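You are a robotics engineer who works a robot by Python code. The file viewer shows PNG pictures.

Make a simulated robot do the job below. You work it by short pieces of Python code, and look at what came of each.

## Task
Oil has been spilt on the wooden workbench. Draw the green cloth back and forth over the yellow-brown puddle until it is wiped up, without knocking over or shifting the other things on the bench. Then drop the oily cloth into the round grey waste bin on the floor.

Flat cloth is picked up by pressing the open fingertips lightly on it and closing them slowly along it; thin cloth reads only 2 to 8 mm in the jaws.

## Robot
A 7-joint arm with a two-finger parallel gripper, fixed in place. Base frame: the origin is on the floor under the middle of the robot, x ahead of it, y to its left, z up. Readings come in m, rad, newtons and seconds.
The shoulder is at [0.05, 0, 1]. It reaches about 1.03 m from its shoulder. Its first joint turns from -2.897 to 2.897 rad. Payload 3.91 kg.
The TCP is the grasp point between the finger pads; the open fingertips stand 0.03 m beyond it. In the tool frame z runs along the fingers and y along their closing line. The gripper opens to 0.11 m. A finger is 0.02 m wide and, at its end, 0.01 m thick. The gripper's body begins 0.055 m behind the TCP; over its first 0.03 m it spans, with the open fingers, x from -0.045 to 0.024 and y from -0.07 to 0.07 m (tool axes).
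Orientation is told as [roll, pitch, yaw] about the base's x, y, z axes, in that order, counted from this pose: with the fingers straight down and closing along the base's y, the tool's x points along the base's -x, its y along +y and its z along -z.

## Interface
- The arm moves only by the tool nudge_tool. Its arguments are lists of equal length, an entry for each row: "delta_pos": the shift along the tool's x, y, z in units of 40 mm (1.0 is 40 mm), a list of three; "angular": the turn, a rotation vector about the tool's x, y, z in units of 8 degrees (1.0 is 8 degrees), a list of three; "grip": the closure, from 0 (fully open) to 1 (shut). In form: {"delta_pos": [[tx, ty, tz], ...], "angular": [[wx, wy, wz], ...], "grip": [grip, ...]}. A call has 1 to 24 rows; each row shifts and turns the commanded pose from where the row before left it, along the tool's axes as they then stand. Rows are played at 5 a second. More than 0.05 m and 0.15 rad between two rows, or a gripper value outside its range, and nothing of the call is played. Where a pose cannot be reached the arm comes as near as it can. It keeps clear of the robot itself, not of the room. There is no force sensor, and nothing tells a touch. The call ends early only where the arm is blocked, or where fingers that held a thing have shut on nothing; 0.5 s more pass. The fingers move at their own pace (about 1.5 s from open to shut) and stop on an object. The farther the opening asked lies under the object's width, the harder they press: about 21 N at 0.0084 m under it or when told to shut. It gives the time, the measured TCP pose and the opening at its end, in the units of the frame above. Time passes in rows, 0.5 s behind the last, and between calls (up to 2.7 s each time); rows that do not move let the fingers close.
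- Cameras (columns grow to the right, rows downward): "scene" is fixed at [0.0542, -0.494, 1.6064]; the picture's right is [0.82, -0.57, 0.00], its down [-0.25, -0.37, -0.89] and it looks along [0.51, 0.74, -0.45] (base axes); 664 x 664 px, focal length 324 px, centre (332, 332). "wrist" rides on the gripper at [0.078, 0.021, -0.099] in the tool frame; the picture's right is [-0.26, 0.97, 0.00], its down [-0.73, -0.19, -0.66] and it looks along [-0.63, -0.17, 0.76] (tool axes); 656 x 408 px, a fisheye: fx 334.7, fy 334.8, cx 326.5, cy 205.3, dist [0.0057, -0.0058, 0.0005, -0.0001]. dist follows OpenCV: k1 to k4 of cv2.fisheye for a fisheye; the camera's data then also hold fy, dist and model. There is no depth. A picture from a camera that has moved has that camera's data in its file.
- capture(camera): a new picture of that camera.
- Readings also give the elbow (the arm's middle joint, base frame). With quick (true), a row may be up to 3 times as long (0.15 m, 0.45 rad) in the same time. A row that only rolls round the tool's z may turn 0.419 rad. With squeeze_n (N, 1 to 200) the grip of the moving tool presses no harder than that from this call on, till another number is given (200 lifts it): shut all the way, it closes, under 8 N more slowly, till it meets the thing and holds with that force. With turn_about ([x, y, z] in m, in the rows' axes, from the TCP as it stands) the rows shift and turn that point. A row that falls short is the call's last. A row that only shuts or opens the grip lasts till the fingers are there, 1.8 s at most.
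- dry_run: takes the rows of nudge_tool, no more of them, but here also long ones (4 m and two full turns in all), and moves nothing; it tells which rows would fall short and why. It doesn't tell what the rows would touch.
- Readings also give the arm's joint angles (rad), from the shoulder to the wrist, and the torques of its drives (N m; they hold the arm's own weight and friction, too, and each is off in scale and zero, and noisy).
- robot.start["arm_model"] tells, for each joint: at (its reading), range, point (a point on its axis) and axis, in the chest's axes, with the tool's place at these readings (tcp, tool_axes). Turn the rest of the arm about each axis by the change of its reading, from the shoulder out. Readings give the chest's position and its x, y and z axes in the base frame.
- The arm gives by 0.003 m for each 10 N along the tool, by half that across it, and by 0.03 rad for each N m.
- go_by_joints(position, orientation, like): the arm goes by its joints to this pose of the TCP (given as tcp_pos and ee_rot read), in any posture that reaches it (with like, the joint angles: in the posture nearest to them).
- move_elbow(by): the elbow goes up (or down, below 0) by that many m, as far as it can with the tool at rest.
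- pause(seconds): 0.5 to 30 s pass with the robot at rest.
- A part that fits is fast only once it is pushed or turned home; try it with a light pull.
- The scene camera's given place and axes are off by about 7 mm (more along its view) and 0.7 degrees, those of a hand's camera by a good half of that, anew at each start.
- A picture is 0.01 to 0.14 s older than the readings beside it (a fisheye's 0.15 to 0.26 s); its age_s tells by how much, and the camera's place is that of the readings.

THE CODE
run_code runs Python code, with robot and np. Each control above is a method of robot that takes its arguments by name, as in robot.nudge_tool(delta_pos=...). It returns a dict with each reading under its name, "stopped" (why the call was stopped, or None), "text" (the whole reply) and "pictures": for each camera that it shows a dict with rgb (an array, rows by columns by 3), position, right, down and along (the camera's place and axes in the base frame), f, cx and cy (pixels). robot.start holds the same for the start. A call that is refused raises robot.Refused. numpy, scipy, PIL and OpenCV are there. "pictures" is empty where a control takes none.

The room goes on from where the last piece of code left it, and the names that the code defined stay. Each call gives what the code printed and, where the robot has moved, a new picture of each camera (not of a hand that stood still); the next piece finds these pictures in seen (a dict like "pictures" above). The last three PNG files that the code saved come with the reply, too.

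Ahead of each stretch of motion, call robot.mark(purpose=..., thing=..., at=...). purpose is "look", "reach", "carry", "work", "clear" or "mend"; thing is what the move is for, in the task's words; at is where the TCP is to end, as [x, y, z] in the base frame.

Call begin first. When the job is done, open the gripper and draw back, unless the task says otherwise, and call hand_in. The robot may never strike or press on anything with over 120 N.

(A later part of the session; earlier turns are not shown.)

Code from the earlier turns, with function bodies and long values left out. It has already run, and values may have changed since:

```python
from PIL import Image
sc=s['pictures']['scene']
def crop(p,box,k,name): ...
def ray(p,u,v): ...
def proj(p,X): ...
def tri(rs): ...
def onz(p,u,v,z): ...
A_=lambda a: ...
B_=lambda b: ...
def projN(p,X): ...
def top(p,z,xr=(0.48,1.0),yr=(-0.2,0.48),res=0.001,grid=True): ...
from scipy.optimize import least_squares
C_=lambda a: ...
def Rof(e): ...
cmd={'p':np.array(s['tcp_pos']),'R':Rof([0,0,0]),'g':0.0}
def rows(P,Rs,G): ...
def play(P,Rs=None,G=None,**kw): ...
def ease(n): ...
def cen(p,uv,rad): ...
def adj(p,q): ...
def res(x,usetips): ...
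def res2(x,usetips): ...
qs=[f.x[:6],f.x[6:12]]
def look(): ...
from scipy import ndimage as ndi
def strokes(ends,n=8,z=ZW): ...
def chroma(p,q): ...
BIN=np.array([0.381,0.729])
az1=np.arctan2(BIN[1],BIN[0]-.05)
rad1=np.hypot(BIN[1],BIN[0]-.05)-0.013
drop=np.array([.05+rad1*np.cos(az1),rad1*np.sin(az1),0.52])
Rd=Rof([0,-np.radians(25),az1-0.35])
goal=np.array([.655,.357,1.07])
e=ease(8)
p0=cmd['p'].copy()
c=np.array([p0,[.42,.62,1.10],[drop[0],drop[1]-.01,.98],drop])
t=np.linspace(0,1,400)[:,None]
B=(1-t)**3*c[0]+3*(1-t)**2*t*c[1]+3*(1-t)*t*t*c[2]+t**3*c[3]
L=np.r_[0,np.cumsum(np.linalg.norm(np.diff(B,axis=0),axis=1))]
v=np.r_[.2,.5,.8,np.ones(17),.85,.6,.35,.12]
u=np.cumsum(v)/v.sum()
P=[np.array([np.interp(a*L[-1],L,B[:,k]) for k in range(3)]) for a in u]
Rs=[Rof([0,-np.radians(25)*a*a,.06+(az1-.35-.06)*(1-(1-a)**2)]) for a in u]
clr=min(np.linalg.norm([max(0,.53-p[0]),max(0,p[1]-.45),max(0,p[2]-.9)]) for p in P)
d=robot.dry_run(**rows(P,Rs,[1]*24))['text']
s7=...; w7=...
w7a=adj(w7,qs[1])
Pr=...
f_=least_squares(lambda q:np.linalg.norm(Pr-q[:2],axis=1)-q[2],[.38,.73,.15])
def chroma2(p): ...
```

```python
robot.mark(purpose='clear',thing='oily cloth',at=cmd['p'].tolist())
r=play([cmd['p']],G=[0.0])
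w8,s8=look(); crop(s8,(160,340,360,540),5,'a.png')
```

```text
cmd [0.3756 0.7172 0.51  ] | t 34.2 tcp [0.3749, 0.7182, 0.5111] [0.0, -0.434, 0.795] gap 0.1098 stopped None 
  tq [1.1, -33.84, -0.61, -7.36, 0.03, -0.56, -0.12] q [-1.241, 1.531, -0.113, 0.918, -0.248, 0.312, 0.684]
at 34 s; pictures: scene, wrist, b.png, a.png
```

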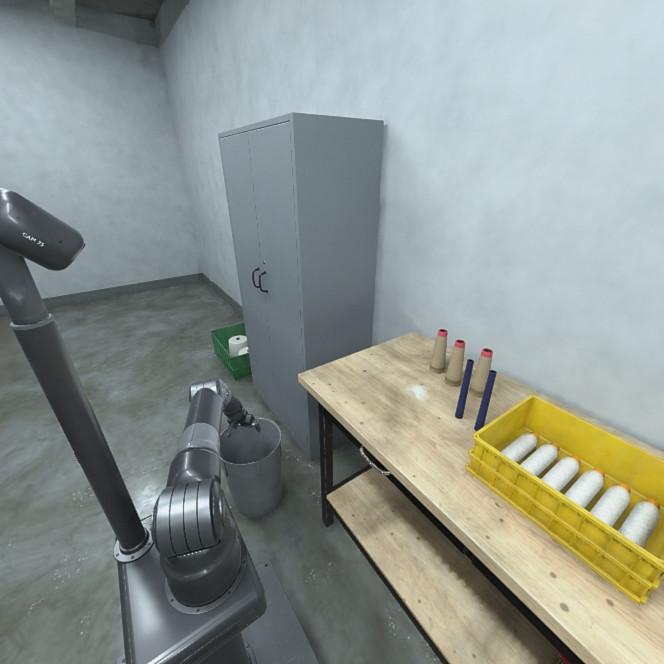

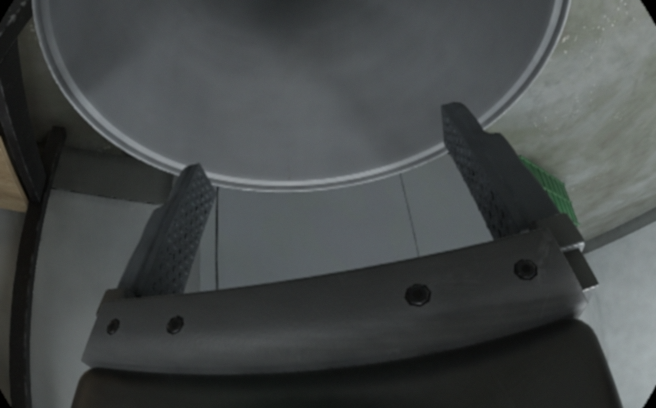

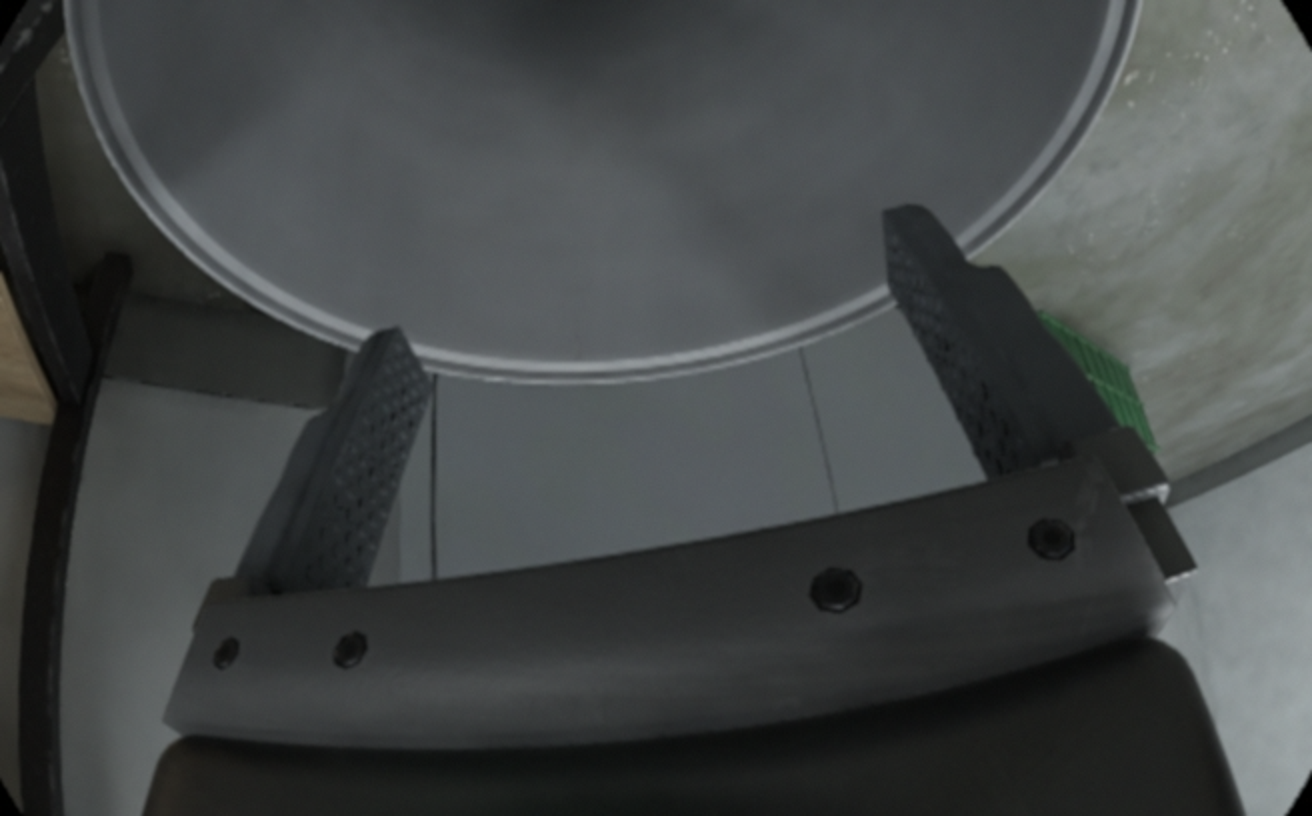

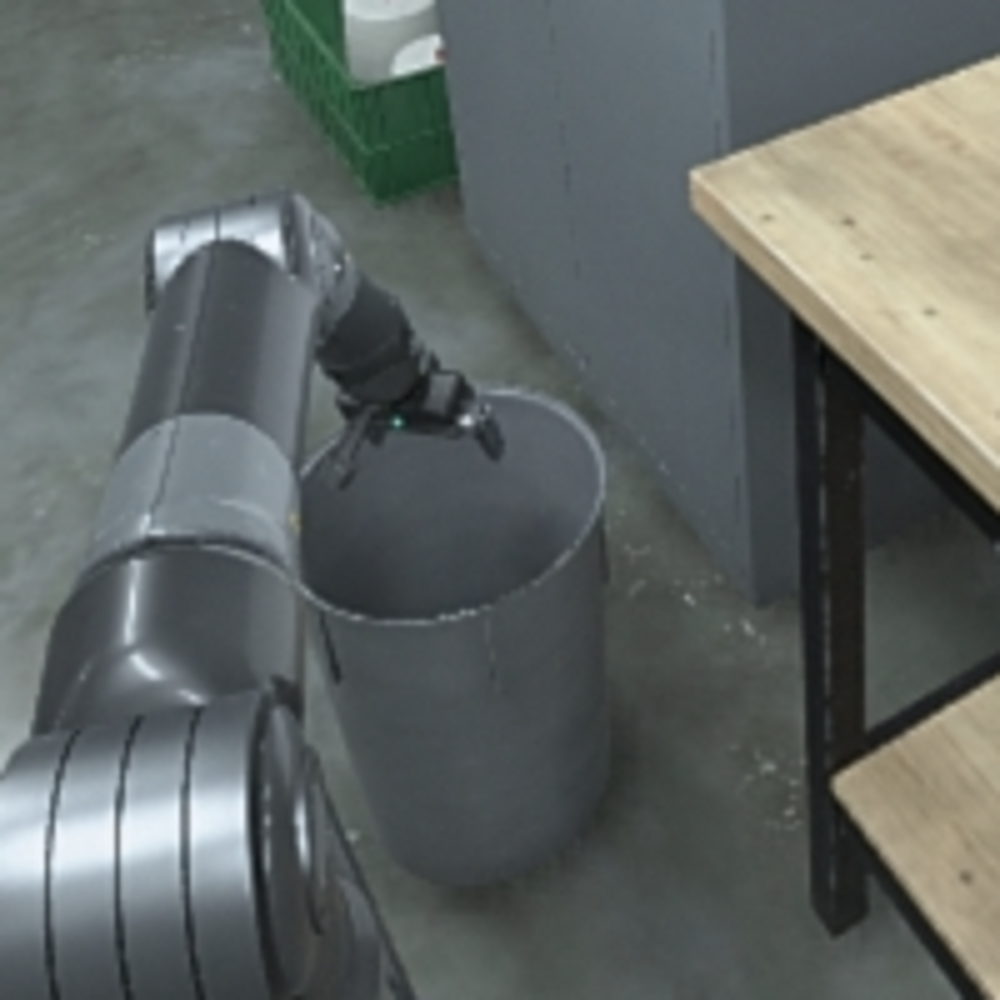

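```python
p0=cmd['p'].copy();goal=np.array([.335,.66,.76]);e=ease(10)
P=[p0+(goal-p0)*a for a in e];Rs=[Rof([0,-np.radians(25)*(1-a),az1-.35]) for a in e]
d=robot.dry_run(**rows(P,Rs,[0]*10))['text'];print(d)
if 'every row is in reach' in d:
    robot.mark(purpose='clear',thing='round grey waste bin',at=goal.tolist())
    r=play(P,Rs)
    w9,s9=look()
    crop(np.hstack([sc['rgb'][310:620,290:664],s9['rgb'][310:620,290:664]]),(0,0,748,310),2,'a.png')
```

```text
every row is in reach
cmd [0.335 0.66  0.76 ] | t 36.5 tcp [0.3343, 0.6596, 0.7611] [0.0, -0.003, 0.797] gap 0.1098 stopped None 
  tq [1.07, -30.66, 2.38, -9.2, 0.14, -0.23, -0.14] q [-1.089, 1.031, 0.134, 1.213, -0.15, 0.904, 0.454]
at 37 s; pictures: scene, wrist, b.png, a.png
```

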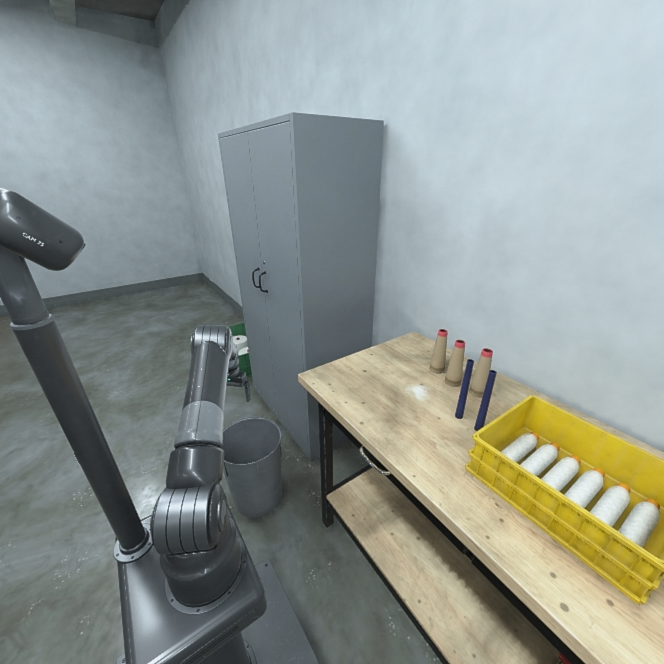

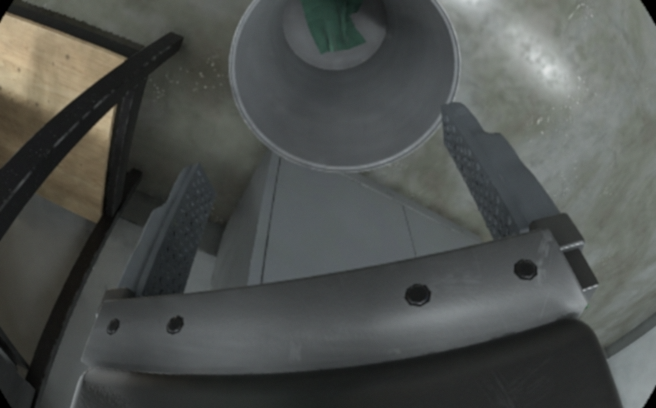

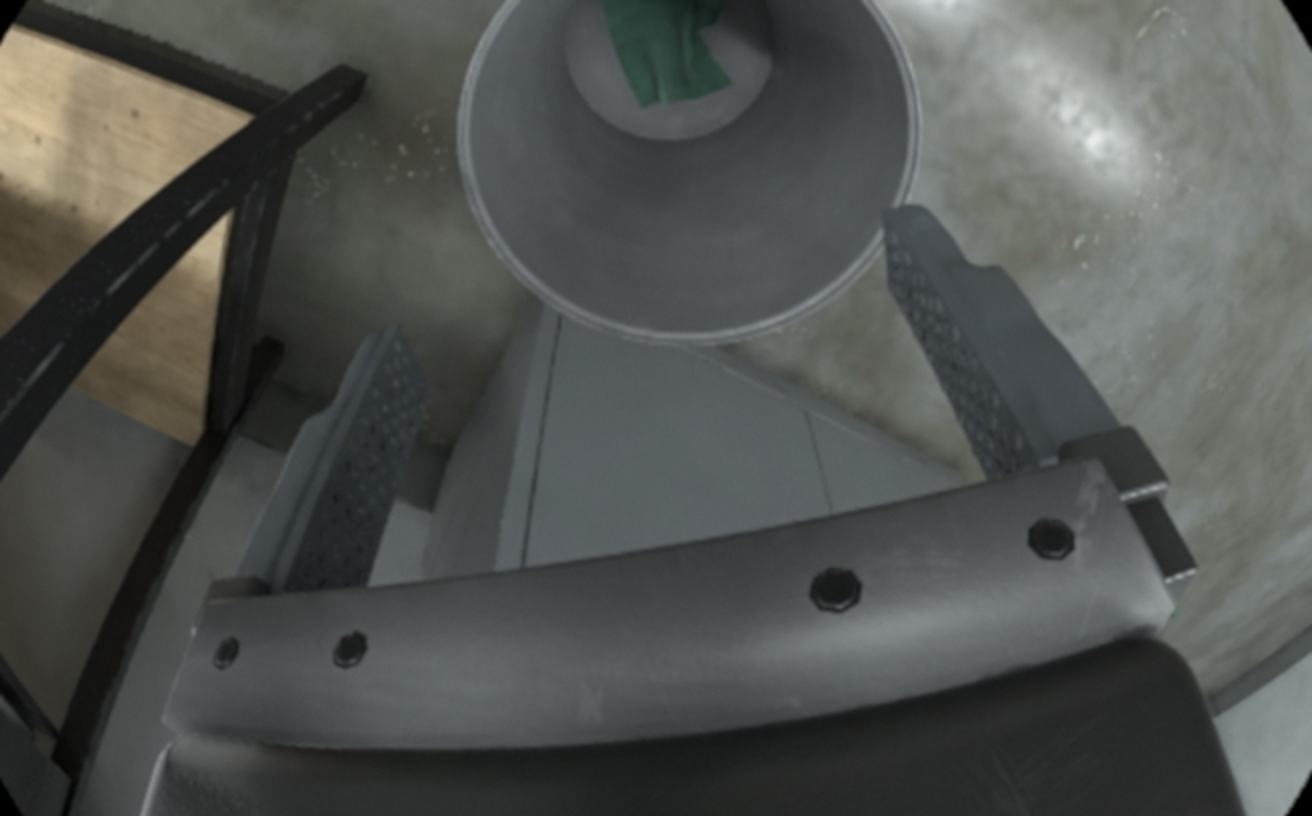

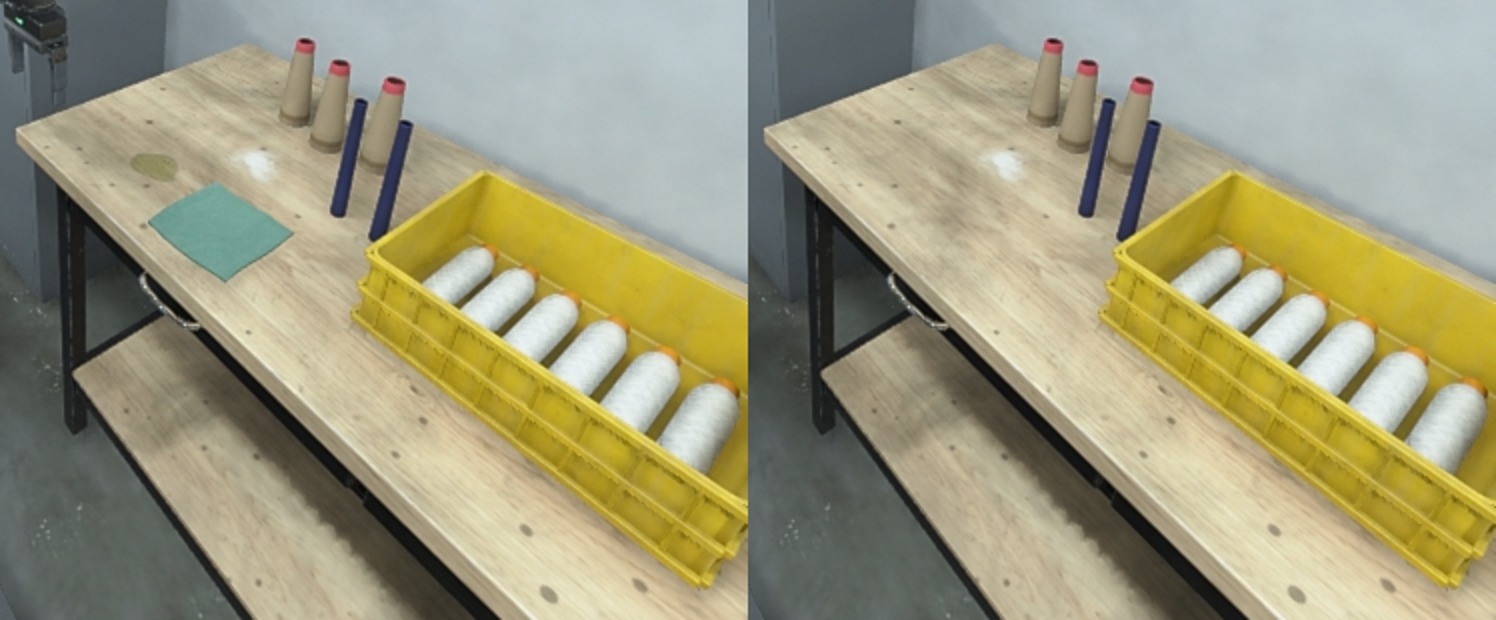

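Request:
hand_in()

```text
Handed in.
```

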